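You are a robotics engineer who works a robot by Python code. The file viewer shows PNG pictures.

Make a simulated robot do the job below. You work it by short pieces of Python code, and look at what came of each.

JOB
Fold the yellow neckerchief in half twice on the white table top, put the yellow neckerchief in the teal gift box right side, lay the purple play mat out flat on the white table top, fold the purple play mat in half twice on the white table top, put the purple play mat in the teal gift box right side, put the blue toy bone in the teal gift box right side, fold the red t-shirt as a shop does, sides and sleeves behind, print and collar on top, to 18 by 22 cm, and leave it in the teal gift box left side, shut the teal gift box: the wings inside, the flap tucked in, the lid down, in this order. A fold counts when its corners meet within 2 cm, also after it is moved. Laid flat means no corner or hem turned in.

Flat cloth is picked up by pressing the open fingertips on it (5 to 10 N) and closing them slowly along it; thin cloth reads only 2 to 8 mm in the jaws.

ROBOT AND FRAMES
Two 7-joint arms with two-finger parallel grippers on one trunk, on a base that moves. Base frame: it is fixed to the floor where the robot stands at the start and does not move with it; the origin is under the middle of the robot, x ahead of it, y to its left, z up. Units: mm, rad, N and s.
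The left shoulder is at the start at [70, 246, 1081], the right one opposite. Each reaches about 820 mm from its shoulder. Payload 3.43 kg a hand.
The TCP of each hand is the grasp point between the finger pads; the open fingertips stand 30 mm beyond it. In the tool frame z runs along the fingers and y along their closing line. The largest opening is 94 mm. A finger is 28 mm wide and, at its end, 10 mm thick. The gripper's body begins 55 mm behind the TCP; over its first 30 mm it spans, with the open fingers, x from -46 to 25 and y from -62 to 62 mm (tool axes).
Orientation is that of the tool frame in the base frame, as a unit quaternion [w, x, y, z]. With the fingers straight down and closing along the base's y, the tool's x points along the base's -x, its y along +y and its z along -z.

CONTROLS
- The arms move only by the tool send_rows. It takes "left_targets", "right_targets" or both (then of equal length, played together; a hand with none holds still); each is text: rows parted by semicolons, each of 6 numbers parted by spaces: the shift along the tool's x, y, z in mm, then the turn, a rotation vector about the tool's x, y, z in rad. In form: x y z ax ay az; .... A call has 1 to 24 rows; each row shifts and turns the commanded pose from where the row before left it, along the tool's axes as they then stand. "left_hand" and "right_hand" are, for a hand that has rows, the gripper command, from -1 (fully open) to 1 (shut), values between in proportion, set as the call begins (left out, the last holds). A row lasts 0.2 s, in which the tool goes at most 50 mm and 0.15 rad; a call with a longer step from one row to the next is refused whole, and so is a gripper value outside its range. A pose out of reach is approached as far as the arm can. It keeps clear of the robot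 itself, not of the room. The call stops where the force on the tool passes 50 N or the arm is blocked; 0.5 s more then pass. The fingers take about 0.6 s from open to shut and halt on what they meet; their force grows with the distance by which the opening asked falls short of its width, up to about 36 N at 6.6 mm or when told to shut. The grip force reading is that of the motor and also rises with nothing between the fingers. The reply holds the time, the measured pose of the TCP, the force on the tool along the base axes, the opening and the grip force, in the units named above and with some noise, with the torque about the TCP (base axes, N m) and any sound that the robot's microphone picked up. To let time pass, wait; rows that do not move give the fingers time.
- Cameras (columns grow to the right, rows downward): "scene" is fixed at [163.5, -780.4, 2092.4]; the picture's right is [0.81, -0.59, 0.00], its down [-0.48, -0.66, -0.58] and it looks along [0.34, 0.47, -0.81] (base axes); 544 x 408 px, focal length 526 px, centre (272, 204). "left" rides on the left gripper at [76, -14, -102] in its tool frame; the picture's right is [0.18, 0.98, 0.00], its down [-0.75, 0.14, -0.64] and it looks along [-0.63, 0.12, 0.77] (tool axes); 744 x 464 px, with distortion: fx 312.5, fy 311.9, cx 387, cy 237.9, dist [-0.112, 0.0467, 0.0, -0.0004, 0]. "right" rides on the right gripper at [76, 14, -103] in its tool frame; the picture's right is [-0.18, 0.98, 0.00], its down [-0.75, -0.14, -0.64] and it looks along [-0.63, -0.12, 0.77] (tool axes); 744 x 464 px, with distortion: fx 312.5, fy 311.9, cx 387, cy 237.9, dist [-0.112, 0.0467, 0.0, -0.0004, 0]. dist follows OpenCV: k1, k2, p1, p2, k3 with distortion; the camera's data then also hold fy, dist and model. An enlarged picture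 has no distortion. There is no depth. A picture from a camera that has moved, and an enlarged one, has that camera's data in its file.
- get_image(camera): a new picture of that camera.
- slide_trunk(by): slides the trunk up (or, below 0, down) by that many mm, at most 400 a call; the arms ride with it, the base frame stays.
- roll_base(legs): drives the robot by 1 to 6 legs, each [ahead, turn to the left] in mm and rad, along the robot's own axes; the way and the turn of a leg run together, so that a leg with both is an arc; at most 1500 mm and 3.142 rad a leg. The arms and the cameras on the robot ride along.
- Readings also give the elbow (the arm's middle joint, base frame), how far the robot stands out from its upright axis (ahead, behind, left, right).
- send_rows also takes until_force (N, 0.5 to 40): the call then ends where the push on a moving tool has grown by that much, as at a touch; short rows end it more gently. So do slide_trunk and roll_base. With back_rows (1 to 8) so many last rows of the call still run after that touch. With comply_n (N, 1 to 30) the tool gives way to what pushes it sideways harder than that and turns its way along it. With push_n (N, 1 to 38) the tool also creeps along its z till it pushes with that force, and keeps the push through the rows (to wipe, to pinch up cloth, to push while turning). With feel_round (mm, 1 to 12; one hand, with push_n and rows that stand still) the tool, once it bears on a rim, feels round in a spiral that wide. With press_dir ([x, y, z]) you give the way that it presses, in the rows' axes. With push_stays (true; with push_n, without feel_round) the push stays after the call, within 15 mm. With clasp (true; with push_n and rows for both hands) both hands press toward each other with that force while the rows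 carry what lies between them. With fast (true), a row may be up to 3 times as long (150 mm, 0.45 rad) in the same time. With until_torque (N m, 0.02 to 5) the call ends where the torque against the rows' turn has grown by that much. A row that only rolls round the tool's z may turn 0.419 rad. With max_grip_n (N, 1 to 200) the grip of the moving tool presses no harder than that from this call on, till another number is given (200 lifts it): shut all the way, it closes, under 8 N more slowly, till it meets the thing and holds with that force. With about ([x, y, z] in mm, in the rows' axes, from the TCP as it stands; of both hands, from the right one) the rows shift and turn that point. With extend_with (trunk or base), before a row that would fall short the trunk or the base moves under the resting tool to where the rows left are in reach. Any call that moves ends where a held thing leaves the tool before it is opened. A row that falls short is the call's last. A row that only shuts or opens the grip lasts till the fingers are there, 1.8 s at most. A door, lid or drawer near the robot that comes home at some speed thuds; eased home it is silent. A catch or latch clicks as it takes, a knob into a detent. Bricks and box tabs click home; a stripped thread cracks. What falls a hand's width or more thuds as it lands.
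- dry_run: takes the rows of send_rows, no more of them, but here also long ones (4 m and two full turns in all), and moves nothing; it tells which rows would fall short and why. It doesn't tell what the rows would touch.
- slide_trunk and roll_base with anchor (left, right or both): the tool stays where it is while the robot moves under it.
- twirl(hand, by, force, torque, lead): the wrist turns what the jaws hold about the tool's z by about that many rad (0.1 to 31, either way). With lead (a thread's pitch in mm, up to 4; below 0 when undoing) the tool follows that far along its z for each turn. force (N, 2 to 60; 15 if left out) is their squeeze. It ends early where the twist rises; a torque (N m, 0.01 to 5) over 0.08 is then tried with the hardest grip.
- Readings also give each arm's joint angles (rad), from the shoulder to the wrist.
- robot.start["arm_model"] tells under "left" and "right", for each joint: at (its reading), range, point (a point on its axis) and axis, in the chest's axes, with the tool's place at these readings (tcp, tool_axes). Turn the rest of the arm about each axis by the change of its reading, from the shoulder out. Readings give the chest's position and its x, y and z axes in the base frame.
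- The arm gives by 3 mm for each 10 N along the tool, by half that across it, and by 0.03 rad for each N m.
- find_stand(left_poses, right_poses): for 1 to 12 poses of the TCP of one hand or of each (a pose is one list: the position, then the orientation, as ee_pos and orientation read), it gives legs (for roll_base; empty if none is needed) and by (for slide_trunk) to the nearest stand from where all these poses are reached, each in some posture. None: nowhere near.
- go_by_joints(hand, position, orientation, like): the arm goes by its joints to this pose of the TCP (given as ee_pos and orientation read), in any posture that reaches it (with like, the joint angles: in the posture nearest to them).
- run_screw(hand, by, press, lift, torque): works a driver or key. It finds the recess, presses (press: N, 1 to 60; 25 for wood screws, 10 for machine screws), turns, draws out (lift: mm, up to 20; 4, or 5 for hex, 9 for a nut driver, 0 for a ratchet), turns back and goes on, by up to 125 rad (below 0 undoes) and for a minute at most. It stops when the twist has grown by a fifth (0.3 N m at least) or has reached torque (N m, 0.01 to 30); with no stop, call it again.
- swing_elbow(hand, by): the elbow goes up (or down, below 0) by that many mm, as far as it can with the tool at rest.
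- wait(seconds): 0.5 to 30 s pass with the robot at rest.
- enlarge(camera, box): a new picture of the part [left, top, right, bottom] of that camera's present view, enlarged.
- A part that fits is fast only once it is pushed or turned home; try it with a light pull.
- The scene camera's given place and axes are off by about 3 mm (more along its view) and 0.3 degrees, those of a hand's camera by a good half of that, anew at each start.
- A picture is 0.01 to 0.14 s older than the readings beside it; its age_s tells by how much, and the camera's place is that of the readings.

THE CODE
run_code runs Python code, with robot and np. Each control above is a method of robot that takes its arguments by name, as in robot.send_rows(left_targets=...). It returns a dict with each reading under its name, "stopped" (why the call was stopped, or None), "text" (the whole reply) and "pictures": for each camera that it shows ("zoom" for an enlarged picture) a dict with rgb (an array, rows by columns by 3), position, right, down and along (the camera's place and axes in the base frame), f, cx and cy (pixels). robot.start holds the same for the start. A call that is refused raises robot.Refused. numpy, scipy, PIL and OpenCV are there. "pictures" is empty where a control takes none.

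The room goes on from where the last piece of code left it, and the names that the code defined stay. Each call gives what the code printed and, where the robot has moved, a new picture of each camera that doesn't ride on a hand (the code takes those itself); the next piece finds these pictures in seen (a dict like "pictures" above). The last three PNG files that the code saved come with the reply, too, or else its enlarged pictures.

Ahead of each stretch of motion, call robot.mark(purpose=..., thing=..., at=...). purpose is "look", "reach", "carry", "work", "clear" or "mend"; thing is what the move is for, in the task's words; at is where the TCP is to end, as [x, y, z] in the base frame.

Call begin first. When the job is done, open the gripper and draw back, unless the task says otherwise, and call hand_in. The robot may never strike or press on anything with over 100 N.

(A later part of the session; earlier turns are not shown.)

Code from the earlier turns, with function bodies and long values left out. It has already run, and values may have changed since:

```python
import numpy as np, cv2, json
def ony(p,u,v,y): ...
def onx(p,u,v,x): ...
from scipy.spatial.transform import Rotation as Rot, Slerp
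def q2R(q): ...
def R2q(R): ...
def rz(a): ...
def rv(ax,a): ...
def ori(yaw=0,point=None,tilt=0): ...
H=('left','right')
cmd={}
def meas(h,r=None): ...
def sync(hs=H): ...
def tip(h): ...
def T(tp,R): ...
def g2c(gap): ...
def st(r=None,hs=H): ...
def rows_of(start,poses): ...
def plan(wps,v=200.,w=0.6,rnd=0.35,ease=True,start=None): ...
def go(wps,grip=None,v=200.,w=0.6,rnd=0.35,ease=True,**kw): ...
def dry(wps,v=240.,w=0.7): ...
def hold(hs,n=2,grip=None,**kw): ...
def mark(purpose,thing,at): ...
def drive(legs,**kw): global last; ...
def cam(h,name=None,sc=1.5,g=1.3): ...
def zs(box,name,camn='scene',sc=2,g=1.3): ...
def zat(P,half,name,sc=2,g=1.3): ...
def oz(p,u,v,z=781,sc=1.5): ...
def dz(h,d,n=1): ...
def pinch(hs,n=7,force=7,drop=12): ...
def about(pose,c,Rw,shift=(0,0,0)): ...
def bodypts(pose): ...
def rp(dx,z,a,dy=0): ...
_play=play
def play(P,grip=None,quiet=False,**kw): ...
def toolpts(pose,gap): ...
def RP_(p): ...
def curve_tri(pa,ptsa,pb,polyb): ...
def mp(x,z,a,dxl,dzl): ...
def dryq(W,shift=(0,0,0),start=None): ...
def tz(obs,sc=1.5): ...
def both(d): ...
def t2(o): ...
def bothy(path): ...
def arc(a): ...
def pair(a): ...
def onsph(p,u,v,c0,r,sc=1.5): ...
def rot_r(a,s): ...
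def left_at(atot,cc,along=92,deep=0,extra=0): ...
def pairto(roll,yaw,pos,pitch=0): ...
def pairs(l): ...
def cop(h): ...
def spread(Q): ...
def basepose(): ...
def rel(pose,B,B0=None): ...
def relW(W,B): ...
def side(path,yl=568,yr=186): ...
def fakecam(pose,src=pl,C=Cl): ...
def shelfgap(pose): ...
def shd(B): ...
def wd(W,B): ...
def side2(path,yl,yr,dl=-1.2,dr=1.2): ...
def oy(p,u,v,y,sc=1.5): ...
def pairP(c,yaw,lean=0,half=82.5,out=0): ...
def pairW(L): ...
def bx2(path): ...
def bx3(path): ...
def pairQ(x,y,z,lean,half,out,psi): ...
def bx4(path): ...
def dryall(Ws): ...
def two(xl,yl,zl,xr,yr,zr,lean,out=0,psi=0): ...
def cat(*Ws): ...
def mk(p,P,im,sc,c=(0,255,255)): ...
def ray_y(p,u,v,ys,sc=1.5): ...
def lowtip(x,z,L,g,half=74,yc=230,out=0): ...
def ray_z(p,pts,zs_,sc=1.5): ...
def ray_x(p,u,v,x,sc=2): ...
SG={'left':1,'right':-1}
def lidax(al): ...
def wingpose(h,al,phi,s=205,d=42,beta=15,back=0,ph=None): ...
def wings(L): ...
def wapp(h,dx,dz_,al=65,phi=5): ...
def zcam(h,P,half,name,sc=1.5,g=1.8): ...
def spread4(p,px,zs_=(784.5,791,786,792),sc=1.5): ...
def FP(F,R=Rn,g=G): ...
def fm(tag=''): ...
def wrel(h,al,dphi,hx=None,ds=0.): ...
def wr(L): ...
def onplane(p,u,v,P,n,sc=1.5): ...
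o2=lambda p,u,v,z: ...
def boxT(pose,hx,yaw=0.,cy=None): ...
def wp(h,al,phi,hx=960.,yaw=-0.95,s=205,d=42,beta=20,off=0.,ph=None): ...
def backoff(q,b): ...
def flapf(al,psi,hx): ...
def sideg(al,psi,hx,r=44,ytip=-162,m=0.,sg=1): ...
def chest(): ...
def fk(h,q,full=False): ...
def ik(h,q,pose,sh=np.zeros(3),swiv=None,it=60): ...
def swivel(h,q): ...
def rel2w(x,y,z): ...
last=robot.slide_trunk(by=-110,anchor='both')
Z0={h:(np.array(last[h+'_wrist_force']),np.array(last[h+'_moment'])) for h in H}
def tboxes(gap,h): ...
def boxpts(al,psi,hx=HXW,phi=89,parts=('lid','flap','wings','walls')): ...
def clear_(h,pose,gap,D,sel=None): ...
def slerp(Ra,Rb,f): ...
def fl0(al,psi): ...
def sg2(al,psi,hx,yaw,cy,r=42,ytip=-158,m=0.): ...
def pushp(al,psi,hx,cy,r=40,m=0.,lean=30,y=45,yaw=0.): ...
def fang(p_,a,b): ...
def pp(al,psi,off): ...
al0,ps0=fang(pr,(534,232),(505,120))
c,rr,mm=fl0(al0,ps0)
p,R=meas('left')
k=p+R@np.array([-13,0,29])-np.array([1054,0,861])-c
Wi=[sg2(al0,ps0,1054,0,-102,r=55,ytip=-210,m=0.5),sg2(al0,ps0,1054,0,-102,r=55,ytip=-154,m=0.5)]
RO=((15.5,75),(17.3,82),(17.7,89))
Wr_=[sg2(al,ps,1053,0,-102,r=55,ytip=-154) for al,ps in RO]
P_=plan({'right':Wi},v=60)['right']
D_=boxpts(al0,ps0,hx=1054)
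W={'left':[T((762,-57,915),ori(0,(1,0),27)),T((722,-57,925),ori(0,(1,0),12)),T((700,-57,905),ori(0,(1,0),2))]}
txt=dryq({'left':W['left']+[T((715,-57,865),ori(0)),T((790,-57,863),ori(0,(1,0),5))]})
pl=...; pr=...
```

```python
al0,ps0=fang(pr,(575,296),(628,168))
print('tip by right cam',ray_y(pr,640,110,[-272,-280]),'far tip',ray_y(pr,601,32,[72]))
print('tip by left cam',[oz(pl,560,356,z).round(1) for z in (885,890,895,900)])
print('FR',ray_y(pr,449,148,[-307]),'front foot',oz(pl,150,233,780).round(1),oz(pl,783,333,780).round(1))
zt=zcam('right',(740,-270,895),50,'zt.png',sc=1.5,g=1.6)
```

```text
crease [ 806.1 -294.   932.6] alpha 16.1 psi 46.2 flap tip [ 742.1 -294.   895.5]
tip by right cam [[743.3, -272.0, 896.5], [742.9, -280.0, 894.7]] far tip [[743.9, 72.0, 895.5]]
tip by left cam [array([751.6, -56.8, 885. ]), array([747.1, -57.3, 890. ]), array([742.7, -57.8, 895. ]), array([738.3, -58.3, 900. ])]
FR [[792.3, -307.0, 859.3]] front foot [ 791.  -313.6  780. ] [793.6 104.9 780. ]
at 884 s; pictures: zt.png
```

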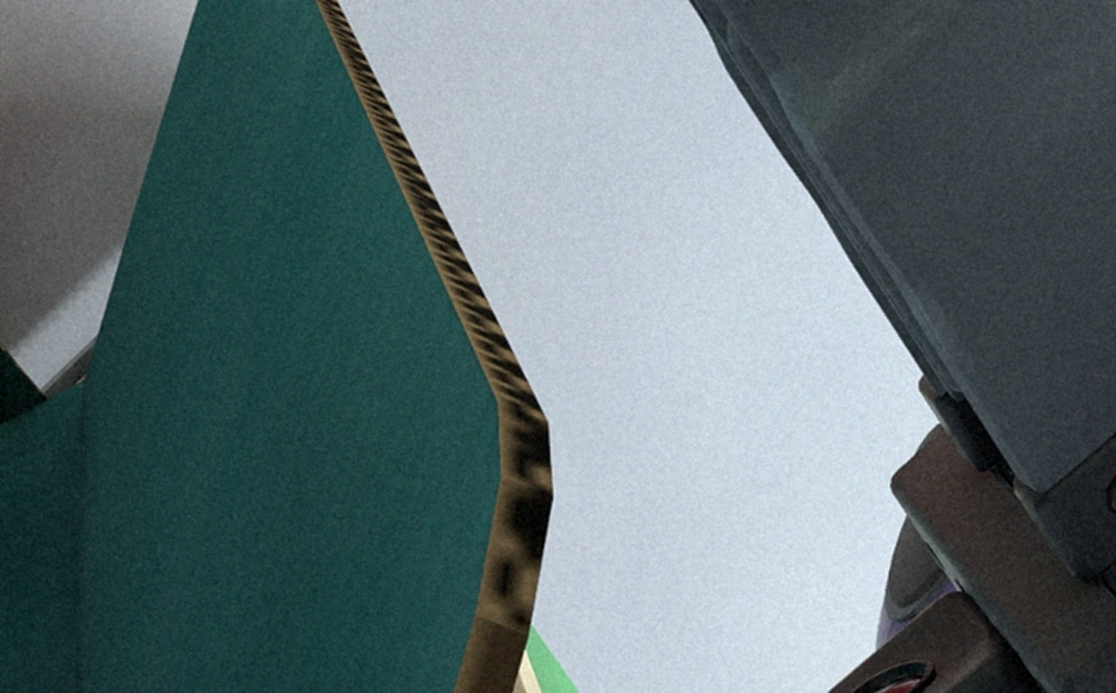

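```python
def edgep(al,psi,lean,give,below=10.):
    c,rr,mm=fl0(al,psi); e=np.array([1054,-57,861])+c+73.5*rr+1.3*mm; R=ori(0,(1,0),lean)
    return (e-R@np.array([-14,0,30-below])+np.array([give,0,0]),R)
E0=edgep(16.1,46.2,0,-7); E1=[edgep(16.1,46.2,0,0.5),edgep(18,60,0,3),edgep(19,75,1.5,3.3)]; E2=[edgep(19.2,88,3.5,3.5),edgep(19,101.5,5,4)]
for q in [E0]+E1+E2: print((q[0]+30*q[1][:,2]).round(1))
txt=dryq({'left':[E0]+E1+E2}); print(txt)
if 'every row' in txt:
    mark('work','teal gift box flap',E2[-1][0])
    go({'left':[E0]},v=60,quiet=True); Z0['left']=(np.array(last['left_wrist_force']),np.array(last['left_moment']))
    _play(plan({'left':E1},v=28)); fm('75')
    pr=cam('right','r1.png',g=1.5)
```

```text
[720.9 -57.  886.8]
[728.4 -57.  886.8]
[742.1 -57.  882.5]
[757.4 -57.  874.4]
[772.7 -57.  867. ]
[790.1 -57.  861.1]
every row is in reach
t 887.0 stopped None base [323.0, 51.6, -0.101]
  left tip [754.6 -57.  874.1] z [0.02, -0.0, -1.0] F [-4.3, 1.3, 1.4] gap 31.9 gf 0.6 dcmd [ 2.6 -0.1  0.3] elb [692.0, 274.0, 1100.0]
75 left F [-3.6  1.   0.8] M [ 0.1  0.1 -0. ] gap 31.9 gf 0.6
75 right F [-0.1  0.2  0.1] M [-0.  0. -0.] gap 14.6 gf 0.0
at 887 s; pictures: scene, r1.png
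```

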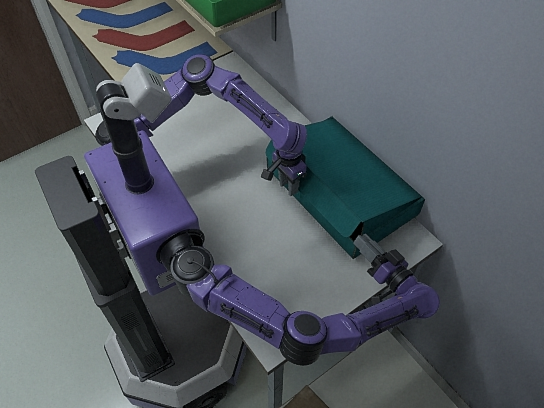

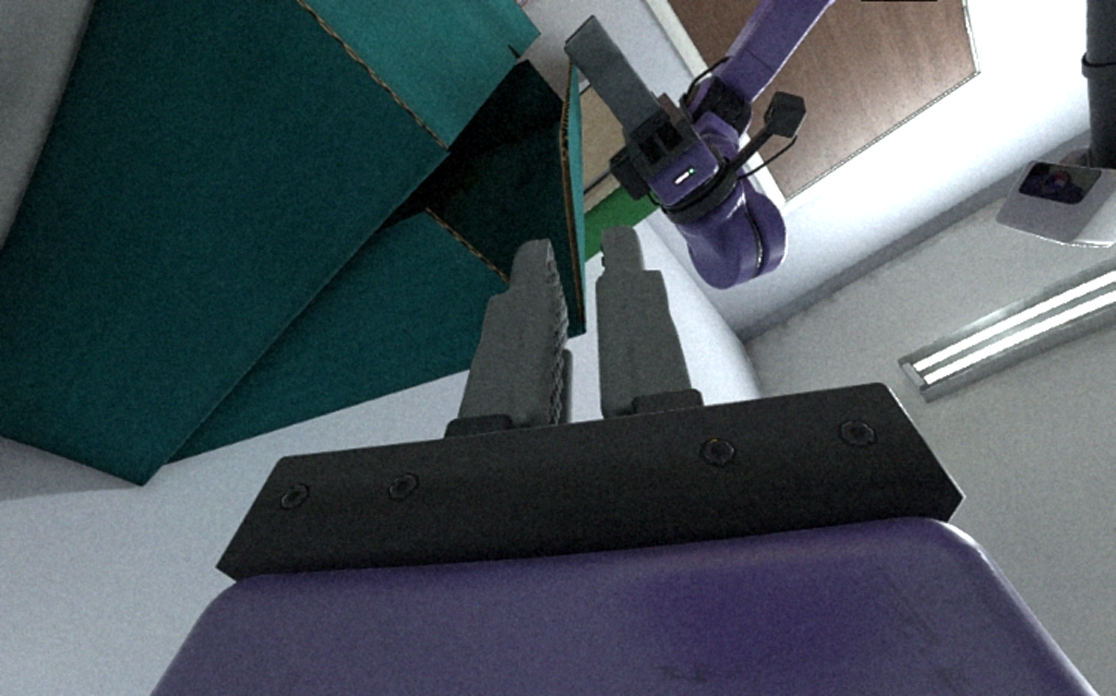

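```python
al0,ps0=fang(pr,(581,322),(565,170))
zt=zcam('right',(770,-70,882),30,'zt.png',sc=1.5,g=1.8)
p,R=meas('left'); print('finger corner',(p+R@np.array([-14,0,30])).round(1))
```

```text
crease [ 809.3 -294.   942.7] alpha 18.5 psi 73.1 flap tip [ 766.5 -294.   882.4]
finger corner [768.6 -57.  874.4]
at 887 s; pictures: zt.png
```

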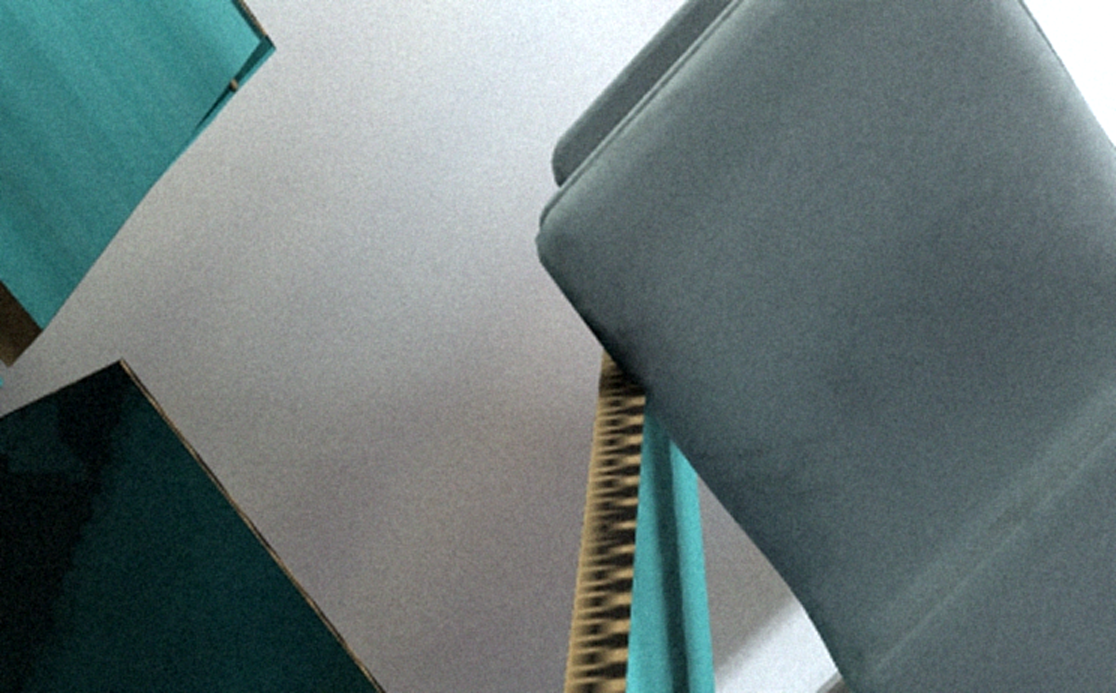

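```python
E2=[edgep(19.2,88,3.5,4.5,9.3),edgep(19,101.5,5,6,8.3)]
print([(q[0]+30*q[1][:,2]).round(1) for q in E2])
_play(plan({'left':E2},v=25)); fm('101')
pr=cam('right','r1.png',g=1.5); pl=cam('left','l1.png',g=1.5)
zr=zcam('right',(797,-285,868),50,'zr.png',sc=1.5,g=2.0)
```

```text
[array([773.7, -57. , 867.7]), array([792. , -57. , 862.8])]
t 889.0 stopped None base [323.0, 51.6, -0.101]
  left tip [788.8 -57.  863. ] z [0.08, 0.0, -1.0] F [-5.4, 1.5, 1.9] gap 32.2 gf 0.3 dcmd [ 3.   0.1 -0.2] elb [695.0, 270.0, 1090.0]
101 left F [-4.7  1.2  1.3] M [0.1 0.1 0. ] gap 32.2 gf 0.3
101 right F [-0.2  0.   0.2] M [-0.  0. -0.] gap 14.6 gf 0.1
at 889 s; pictures: scene, r1.png, l1.png, zr.png
```

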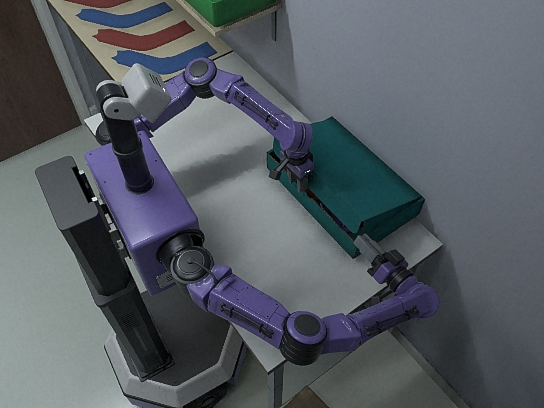

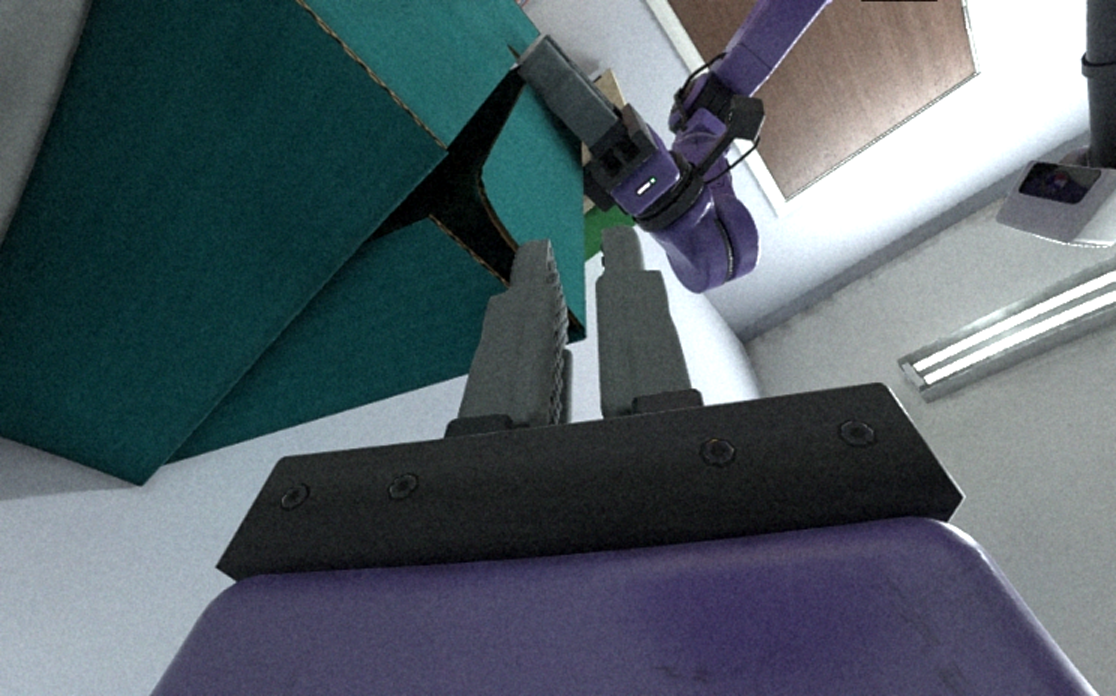

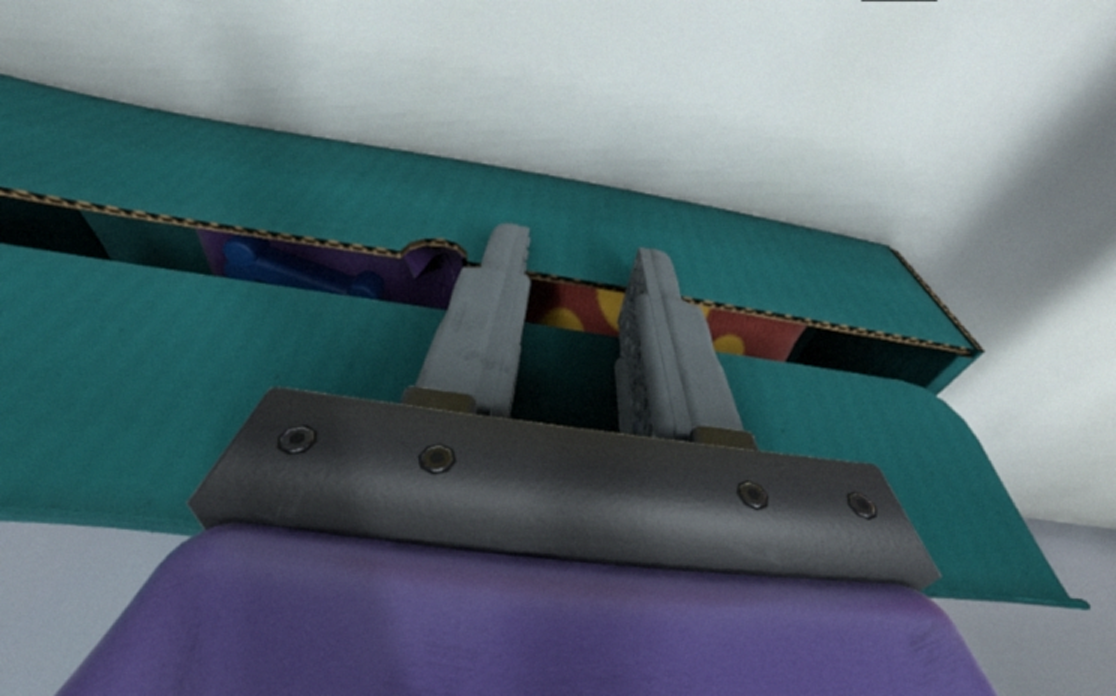

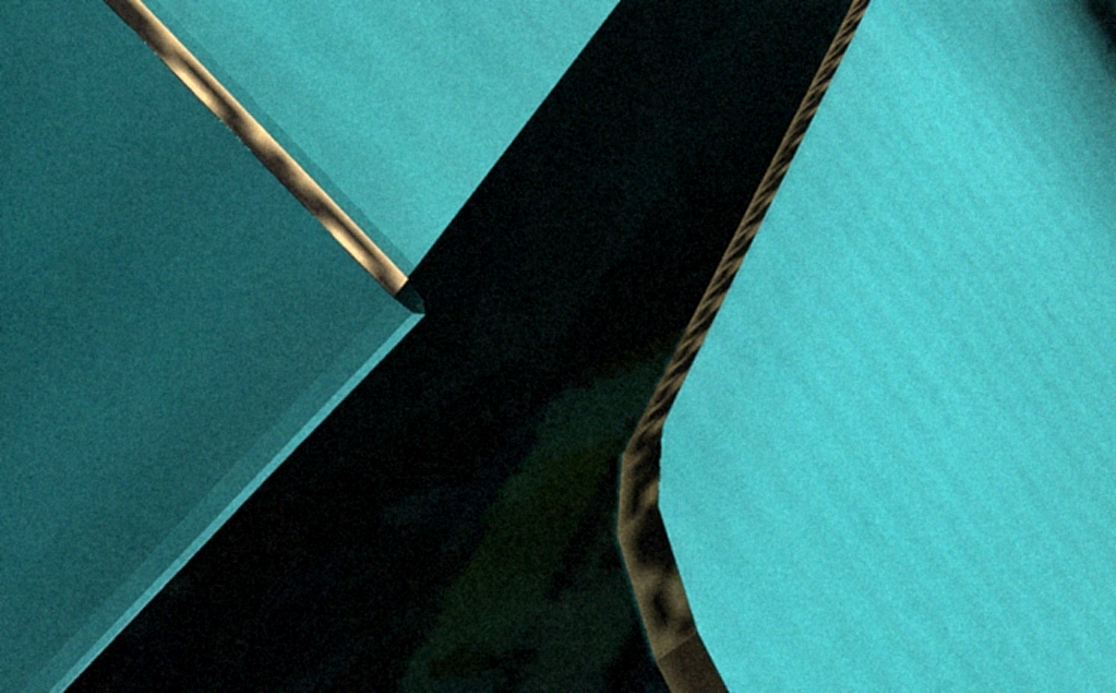

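```python
print('flap outer corner',ray_y(zr,662,428,[-268,-274]),ray_y(zr,697,630,[-294]),'wall outer top',ray_y(zr,412,268,[-305,-307]))
print('left cam: flap edge',[oz(pl,u,v,872).round(1) for u,v in((10,243),(440,306),(570,330),(890,378))],'wall inner',[oz(pl,u,v,859).round(1) for u,v in((10,198),(380,256),(570,284),(890,344))])
al0,ps0=fang(pr,(580,334),(516,248))
sync(['right']); p,R=cmd['right']; print(tip('right'),R.round(2),last['right_joint angles'])
def lidp(al,s=228,y=-235,up=0.,R=None,hx=1054):
    es,en=lidax(al); return T(np.array([hx,y,861])+s*es-(1.5+up)*en,R)
for nm,Rp in (('a',ori(0,(0.3,1),25)),('b',ori(30,(0.3,1),25)),('c',ori(60,(0.3,1),25)),('d',ori(90,(0.3,1),25)),('e',ori(-30,(0.3,1),25))):
    print(nm,np.degrees(Rot.from_matrix(R.T@Rp).magnitude()).round(0))
```

```text
flap outer corner [[802.2, -268.0, 875.2], [800.0, -274.0, 874.6]] [[798.9, -294.0, 880.2]] wall outer top [[792.1, -305.0, 859.5], [791.4, -307.0, 859.4]]
left cam: flap edge [array([ 800.4, -228.8,  872. ]), array([ 800.8, -100.7,  872. ]), array([803. , -58.2, 872. ]), array([803.2,  63.7, 872. ])] wall inner [array([ 793.5, -234.7,  859. ]), array([ 794.2, -123.4,  859. ]), array([794. , -60.1, 859. ]), array([797.2,  66.2, 859. ])]
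crease [ 815.7 -294.   959.9] alpha 22.5 psi 102.8 flap tip [ 803.2 -294.   887. ]
[ 784.5 -321.4  913.5] [[-0.5 -0.9 -0. ]
 [ 0.  -0.   1. ]
 [-0.9  0.5  0. ]] [1.635, 1.201, 1.189, 1.21, 0.813, -2.08, -0.642]
a 84.0
b 70.0
c 67.0
d 74.0
e 103.0
at 889 s; pictures: none, as the robot has not moved
```

```python
Rp=ori(70,(0.3,1),22); Gp=14.6
def lowpt(R,gap,n):
    C=np.array([[x,s*(gap/2+t),30] for x in(-12.5,12.5) for s in(-1,1) for t in(0,8)]); return C[np.argmin(C@R.T@n)]
def lidq(al,s=230,y=-225,up=0.,R=Rp,gap=Gp,hx=1054):
    es,en=lidax(al); k=lowpt(R,gap,-en); return (np.array([hx,y,861])+s*es-(1.5+up)*en-R@k,R)
R0=cmd['right'][1]
Wh=[T((795,-335,955),slerp(R0,Rp,0.35)),T((825,-285,975),slerp(R0,Rp,0.8)),lidq(19.5,up=12)]
Wd_=[lidq(19.5),lidq(16),lidq(12)]
txt=dryq({'right':Wh+Wd_+[lidq(0)]}); print(txt)
P_=plan({'right':Wh},v=110,w=0.7)['right']; D_=boxpts(19.5,102,hx=1054)
print([list(clear_('right',q,15,D_).values()) for q in P_])
print('to left hand',[int(np.linalg.norm(toolpts(q,15)[:,None]-toolpts(cmd['left'],32)[None],axis=2).min()) for q in Wh+Wd_])
if 'every row' in txt:
    mark('reach','teal gift box lid',Wd_[0][0])
    go({'right':Wh},v=110,w=0.7); Z0['right']=(np.array(last['right_wrist_force']),np.array(last['right_moment'])); fm()
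    pr=cam('right','r1.png',g=1.5); pl=cam('left','l1.png',g=1.5)
```

```text
every row is in reach
[[31, 29, 25, 43, 57], [27, 32, 28, 58, 86], [29, 35, 31, 73, 116], [29, 34, 31, 83, 144], [23, 28, 24, 89, 164], [17, 22, 18, 94, 171], [16, 17, 17, 100, 178], [18, 18, 22, 103, 180], [17, 17, 31, 103, 179], [15, 18, 43, 104, 175], [13, 24, 58, 104, 171], [13, 28, 65, 103, 169]]
to left hand [209, 150, 84, 83, 84, 82]
t 891.9 stopped None base [323.0, 51.6, -0.101]
  right tip [ 860.5 -219.3  954.8] z [0.11, 0.36, -0.93] F [0.3, -0.1, -0.3] gap 14.6 gf 0.0 dcmd [-0.3  0.   0.1] elb [527.0, -420.0, 1114.0]
 left F [-4.   0.3  0.3] M [0.1 0.1 0. ] gap 32.2 gf 0.3
 right F [0. 0. 0.] M [0. 0. 0.] gap 14.6 gf 0.0
at 892 s; pictures: scene, r1.png, l1.png
```

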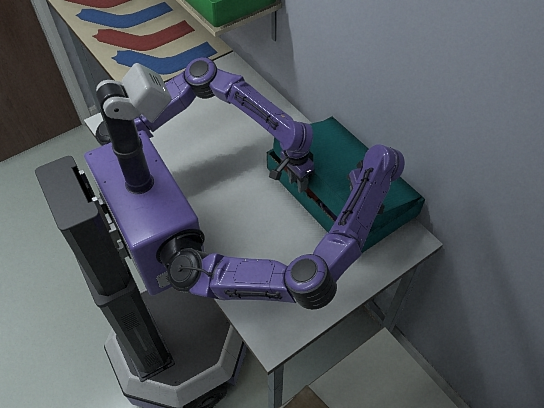

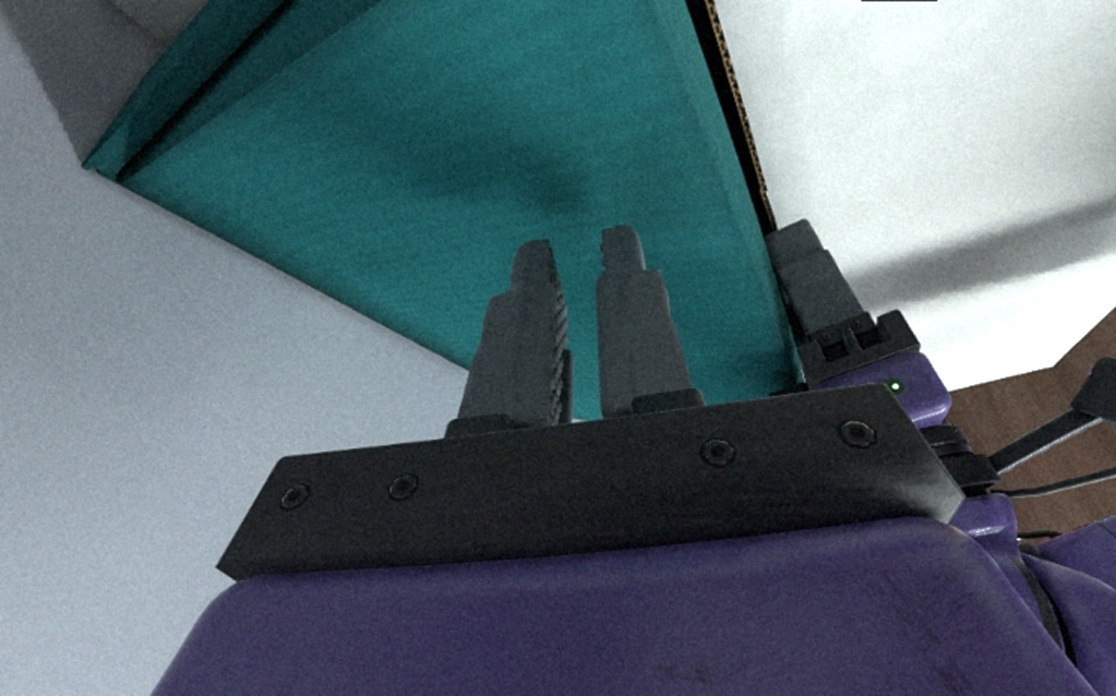

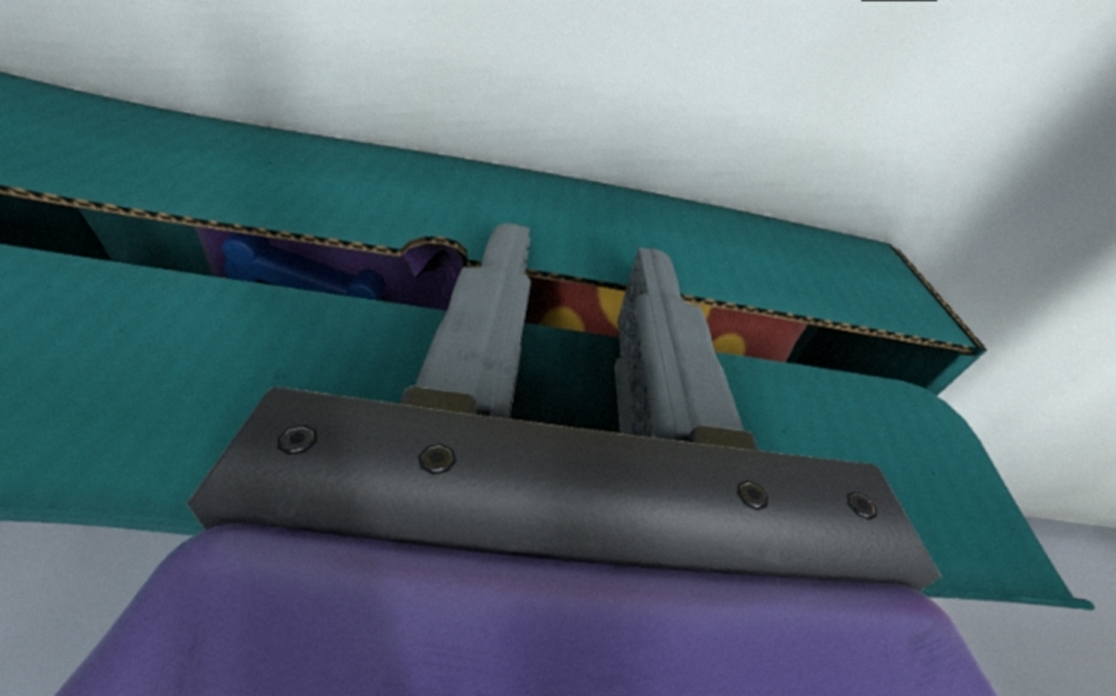

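```python
pL,RL=cmd['left']
als=(20.5,19,17.7,16.4,15.1,13.8,12.6,11.5)
rowsR=[lidq(a) for a in als]
rowsL=[(pL+np.array([-d,0,0]),RL) for d in (0,0,0,0.5,1.5,2.8,4,5)]
mark('work','teal gift box lid',lidq(0)[0])
_play({'left':rowsL,'right':rowsR},until_force=12); print(last['stopped']); fm('12')
pr=cam('right','r1.png',g=1.5); pl=cam('left','l1.png',g=1.5)
```

```text
t 894.2 stopped None base [323.0, 51.6, -0.101]
  left tip [784.3 -57.6 861.9] z [0.08, -0.0, -1.0] F [-5.0, 0.7, 0.7] gap 31.9 gf 0.0 dcmd [2.5 0.6 0.9] elb [695.0, 270.0, 1091.0]
  right tip [ 847.4 -219.1  912.9] z [0.11, 0.36, -0.93] F [1.5, 0.2, 1.7] gap 14.4 gf 0.1 dcmd [-0.  -0.1 -0.2] elb [517.0, -434.0, 1096.0]
None
12 left F [-4.3  0.4  0.1] M [-0.   0.2  0. ] gap 31.9 gf 0.0
12 right F [1.2 0.3 2. ] M [-0.   0.1  0. ] gap 14.4 gf 0.1
at 894 s; pictures: scene, r1.png, l1.png
```

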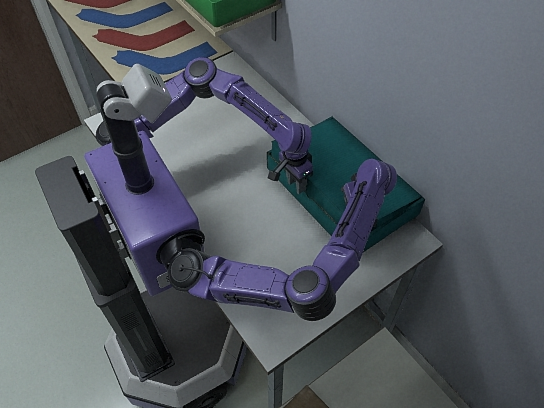

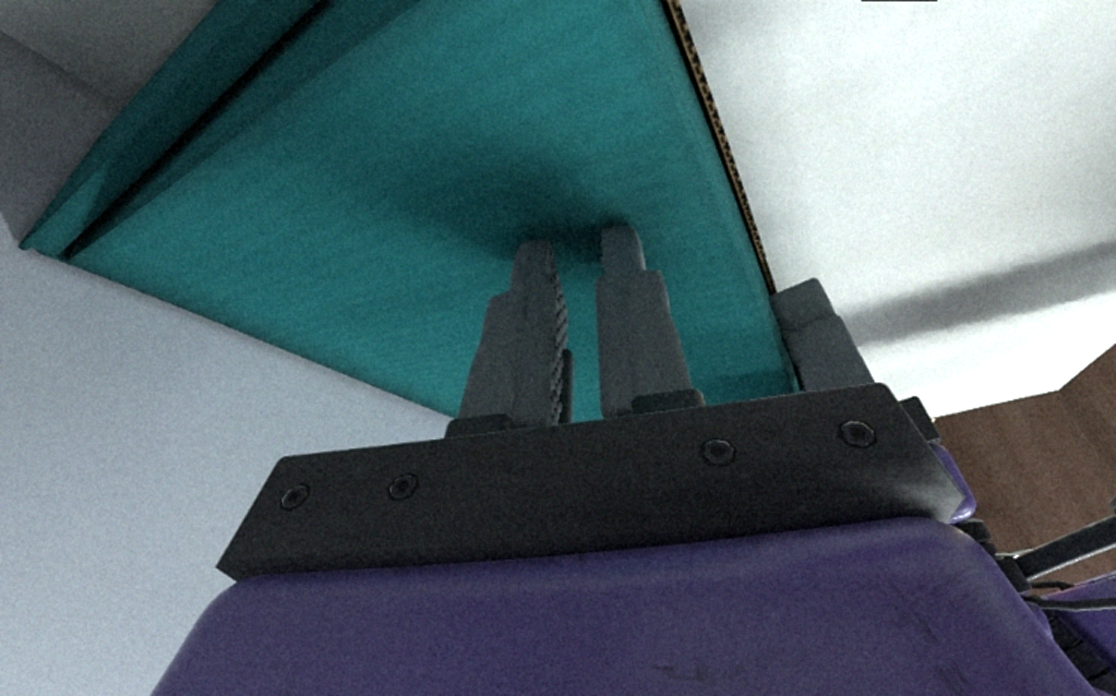

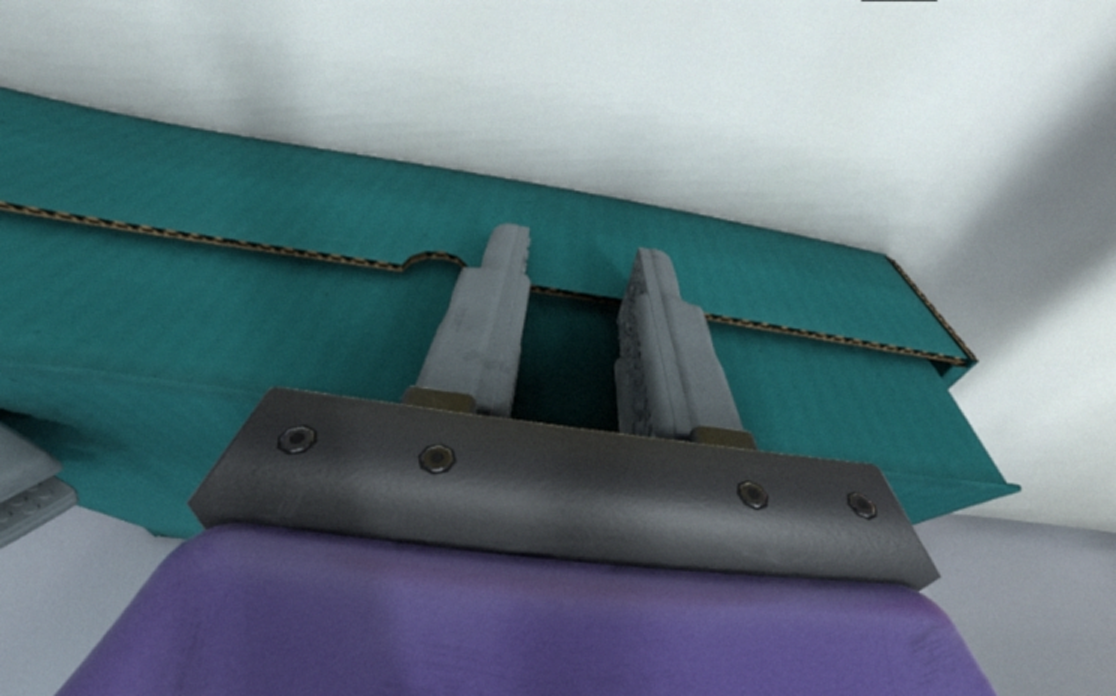

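```python
RLc=ori(0,(0,-1),18)
WL=[T((762,-50,872),ori(0,(1,0),4)),T((755,40,900),ori(0,(0,-1),6)),T((800,150,895),ori(0,(0,-1),14)),T((862,150,850),RLc)]
txt=dryq({'left':WL,'right':[lidq(a) for a in (9,6,3,-1.5)]}); print(txt)
PLf=plan({'left':WL},v=[70,170,170,140],w=0.6)['left']; n=len(PLf)
PRt=[lidq(a) for a in np.interp(np.arange(n),[0,2,n-1],[11.5,11,3.5])]
D_=boxpts(8,98,hx=1054); print(n,[min(clear_('left',q,32,D_).values()) for q in PLf])
if 'every row' in txt:
    mark('work','teal gift box lid',lidq(0)[0])
    _play({'left':PLf,'right':PRt}); fm('3.5')
    if not last['stopped']:
        r=play({'right':[lidq(a) for a in (2.5,1.5,0.6,-0.2,-1,-1.8)]},until_force=11); fm('home')
        p,R=meas('right'); print('contact z',(p+R@lowpt(Rp,Gp,np.array([0,0,1.])))[2].round(1))
    pl=cam('left','l1.png',g=1.5); pr=cam('right','r1.png',g=1.5)
    s=zat((920,-100,850),110,'s.png',sc=2,g=1.5)
```

```text
every row is in reach
13 [4, 15, 23, 26, 27, 24, 14, 4, 12, 27, 28, 19, 17]
t 897.4 stopped None base [323.0, 51.6, -0.101]
  left tip [861.4 149.7 848.9] z [-0.0, -0.31, -0.95] F [-0.7, 0.6, 0.0] gap 31.9 gf 0.0 dcmd [0.6 0.2 1.1] elb [643.0, 471.0, 1026.0]
  right tip [ 843.3 -219.2  880.9] z [0.11, 0.36, -0.93] F [0.3, -0.4, 2.9] gap 14.6 gf 0.2 dcmd [-0.3 -0.1 -0. ] elb [515.0, -439.0, 1085.9]
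3.5 left F [ 0.   0.3 -0.6] M [-0.  0.  0.] gap 31.9 gf 0.0
3.5 right F [ 0.  -0.3  3.2] M [0.  0.1 0. ] gap 14.6 gf 0.2
t 900.0 stopped None base [323.0, 51.6, -0.101]
  right tip [ 814.3 -209.1  862.3] z [0.11, 0.36, -0.93] F [1.1, -0.6, 6.6] gap 14.6 gf 0.2 dcmd [-0.4  0.2 -2. ] elb [496.0, -452.0, 1080.0]
home left F [ 0.1  0.6 -0.5] M [-0.1  0.   0. ] gap 31.9 gf 0.0
home right F [ 0.8 -0.5  6.9] M [-0.1  0.   0. ] gap 14.6 gf 0.2
contact z 857.4
at 900 s; pictures: scene, l1.png, r1.png, s.png
```

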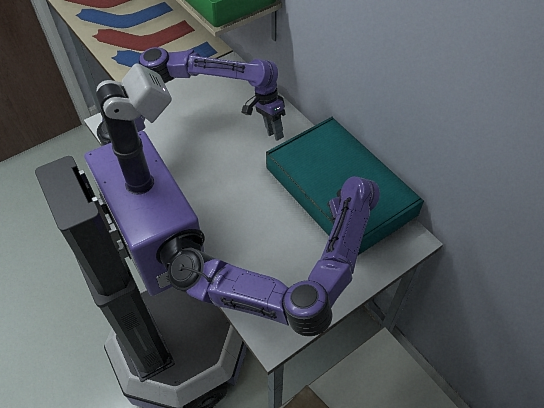

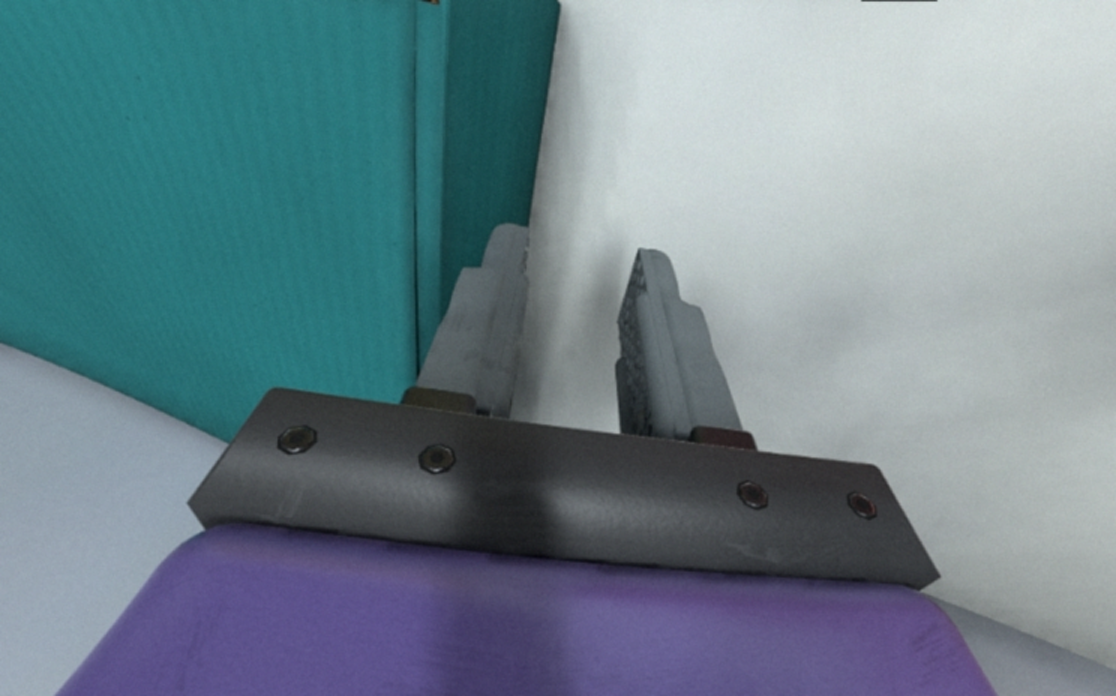

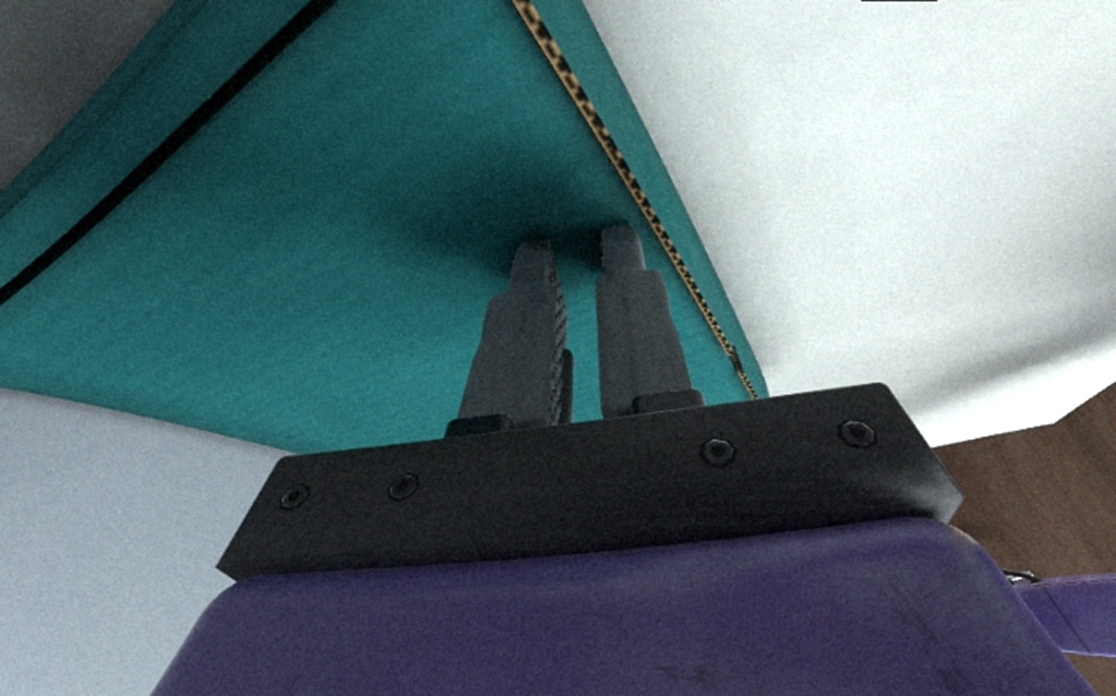

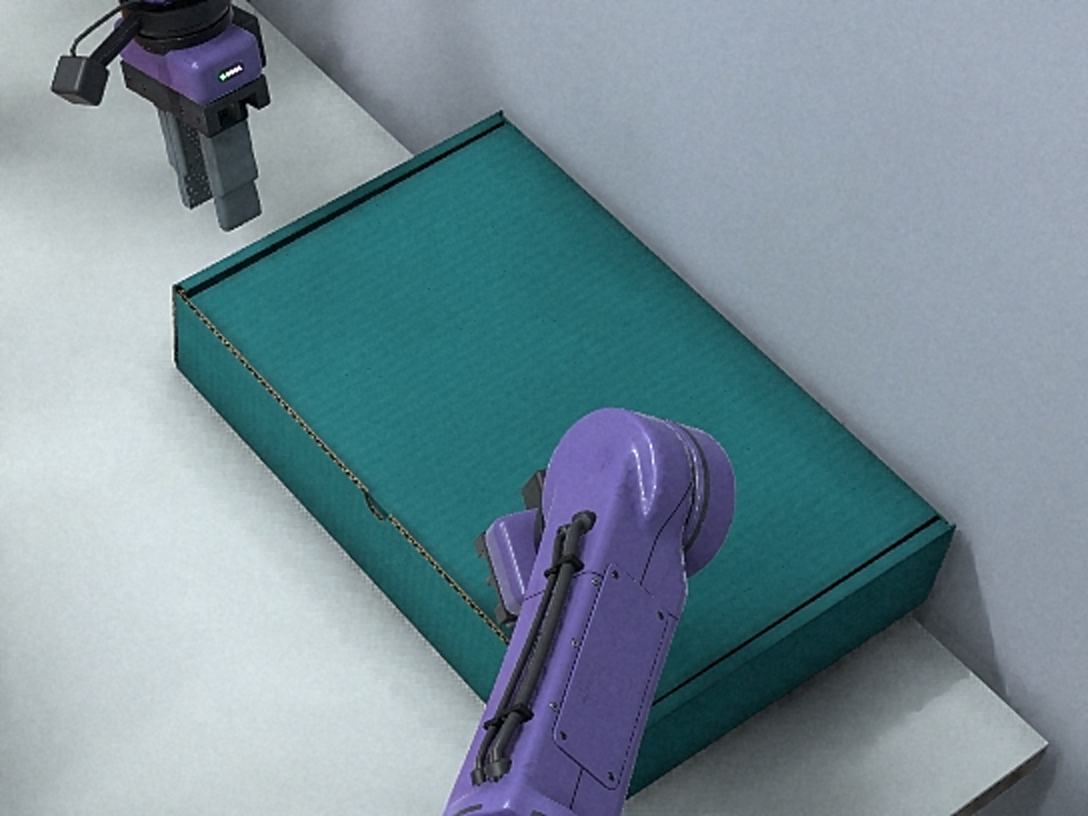

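```python
print('box',o2(s,174,287,859),o2(s,501,112,859),o2(s,956,526,859))
print('left wall',oz(pl,445,100,859).round(1),oz(pl,545,100,780).round(1))
RRc=ori(90,(0,1),20)
def sidep(h,R,gap,x,y,z):
    n=np.array([0,SG[h],0.]); C=np.array([[a,s*(gap/2+t),30] for a in(-13,13) for s in(-1,1) for t in(0,9)]); d=C@R.T@n
    k=C[d<d.min()+0.5].mean(0); return (np.array([x,y,z])-R@k,R)
t0=tip('right')
WR=[T(t0+np.array([2,-8,16]),Rp),T((845,-325,885),slerp(Rp,RRc,0.7)),sidep('right',RRc,14.6,865,-322,862),sidep('right',RRc,14.6,865,-317.5,832)]
qL=sidep('left',RLc,32,865,110.5,828)
WL=[cmd['left']]*2+[(0.5*(cmd['left'][0]+qL[0]),RLc),qL]
txt=dryq({'left':WL+[(qL[0]+np.array([-50,-6,0]),RLc)],'right':WR+[(WR[-1][0]+np.array([-50,6,0]),RRc)]}); print(txt)
CY=-104; D_=boxpts(0,90,hx=1054); P_=plan({'left':WL,'right':WR},v=[70,150,110,70],w=0.6)
print([min(clear_('right',q,14.6,D_).values()) for q in P_['right']],[min(clear_('left',q,32,D_).values()) for q in P_['left']])
if 'every row' in txt:
    mark('reach','teal gift box',WR[-1][0])
    play(P_); Z0={h:(np.array(last[h+'_wrist_force']),np.array(last[h+'_moment'])) for h in H}
    pl=cam('left','l1.png',g=1.5); pr=cam('right','r1.png',g=1.5)
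    s=zat((920,-100,850),110,'s.png',sc=2,g=1.5)
```

```text
box [789.5 111.4 859. ] [1055.2  109.   859. ] [1052.4 -310.6  859. ]
left wall [815.4 105.5 859. ] [825.5 104.5 780. ]
every row is in reach
[0, 11, 14, 16, 21, 24, 11, 7, 9, 10] [19, 19, 19, 19, 19, 18, 15, 10, 8, 8]
t 903.3 stopped None base [323.0, 51.6, -0.101]
  left tip [864.6 133.8 819.5] z [-0.0, -0.31, -0.95] F [-0.7, 0.1, 0.3] gap 31.9 gf 0.0 dcmd [0.4 0.4 0.8] elb [651.0, 461.0, 1018.0]
  right tip [ 864.2 -329.8  827.3] z [0.0, 0.34, -0.94] F [0.6, -0.3, 0.3] gap 14.6 gf 0.1 dcmd [0.9 0.  0.2] elb [530.0, -438.0, 1054.0]
at 903 s; pictures: scene, l1.png, r1.png, s.png
```

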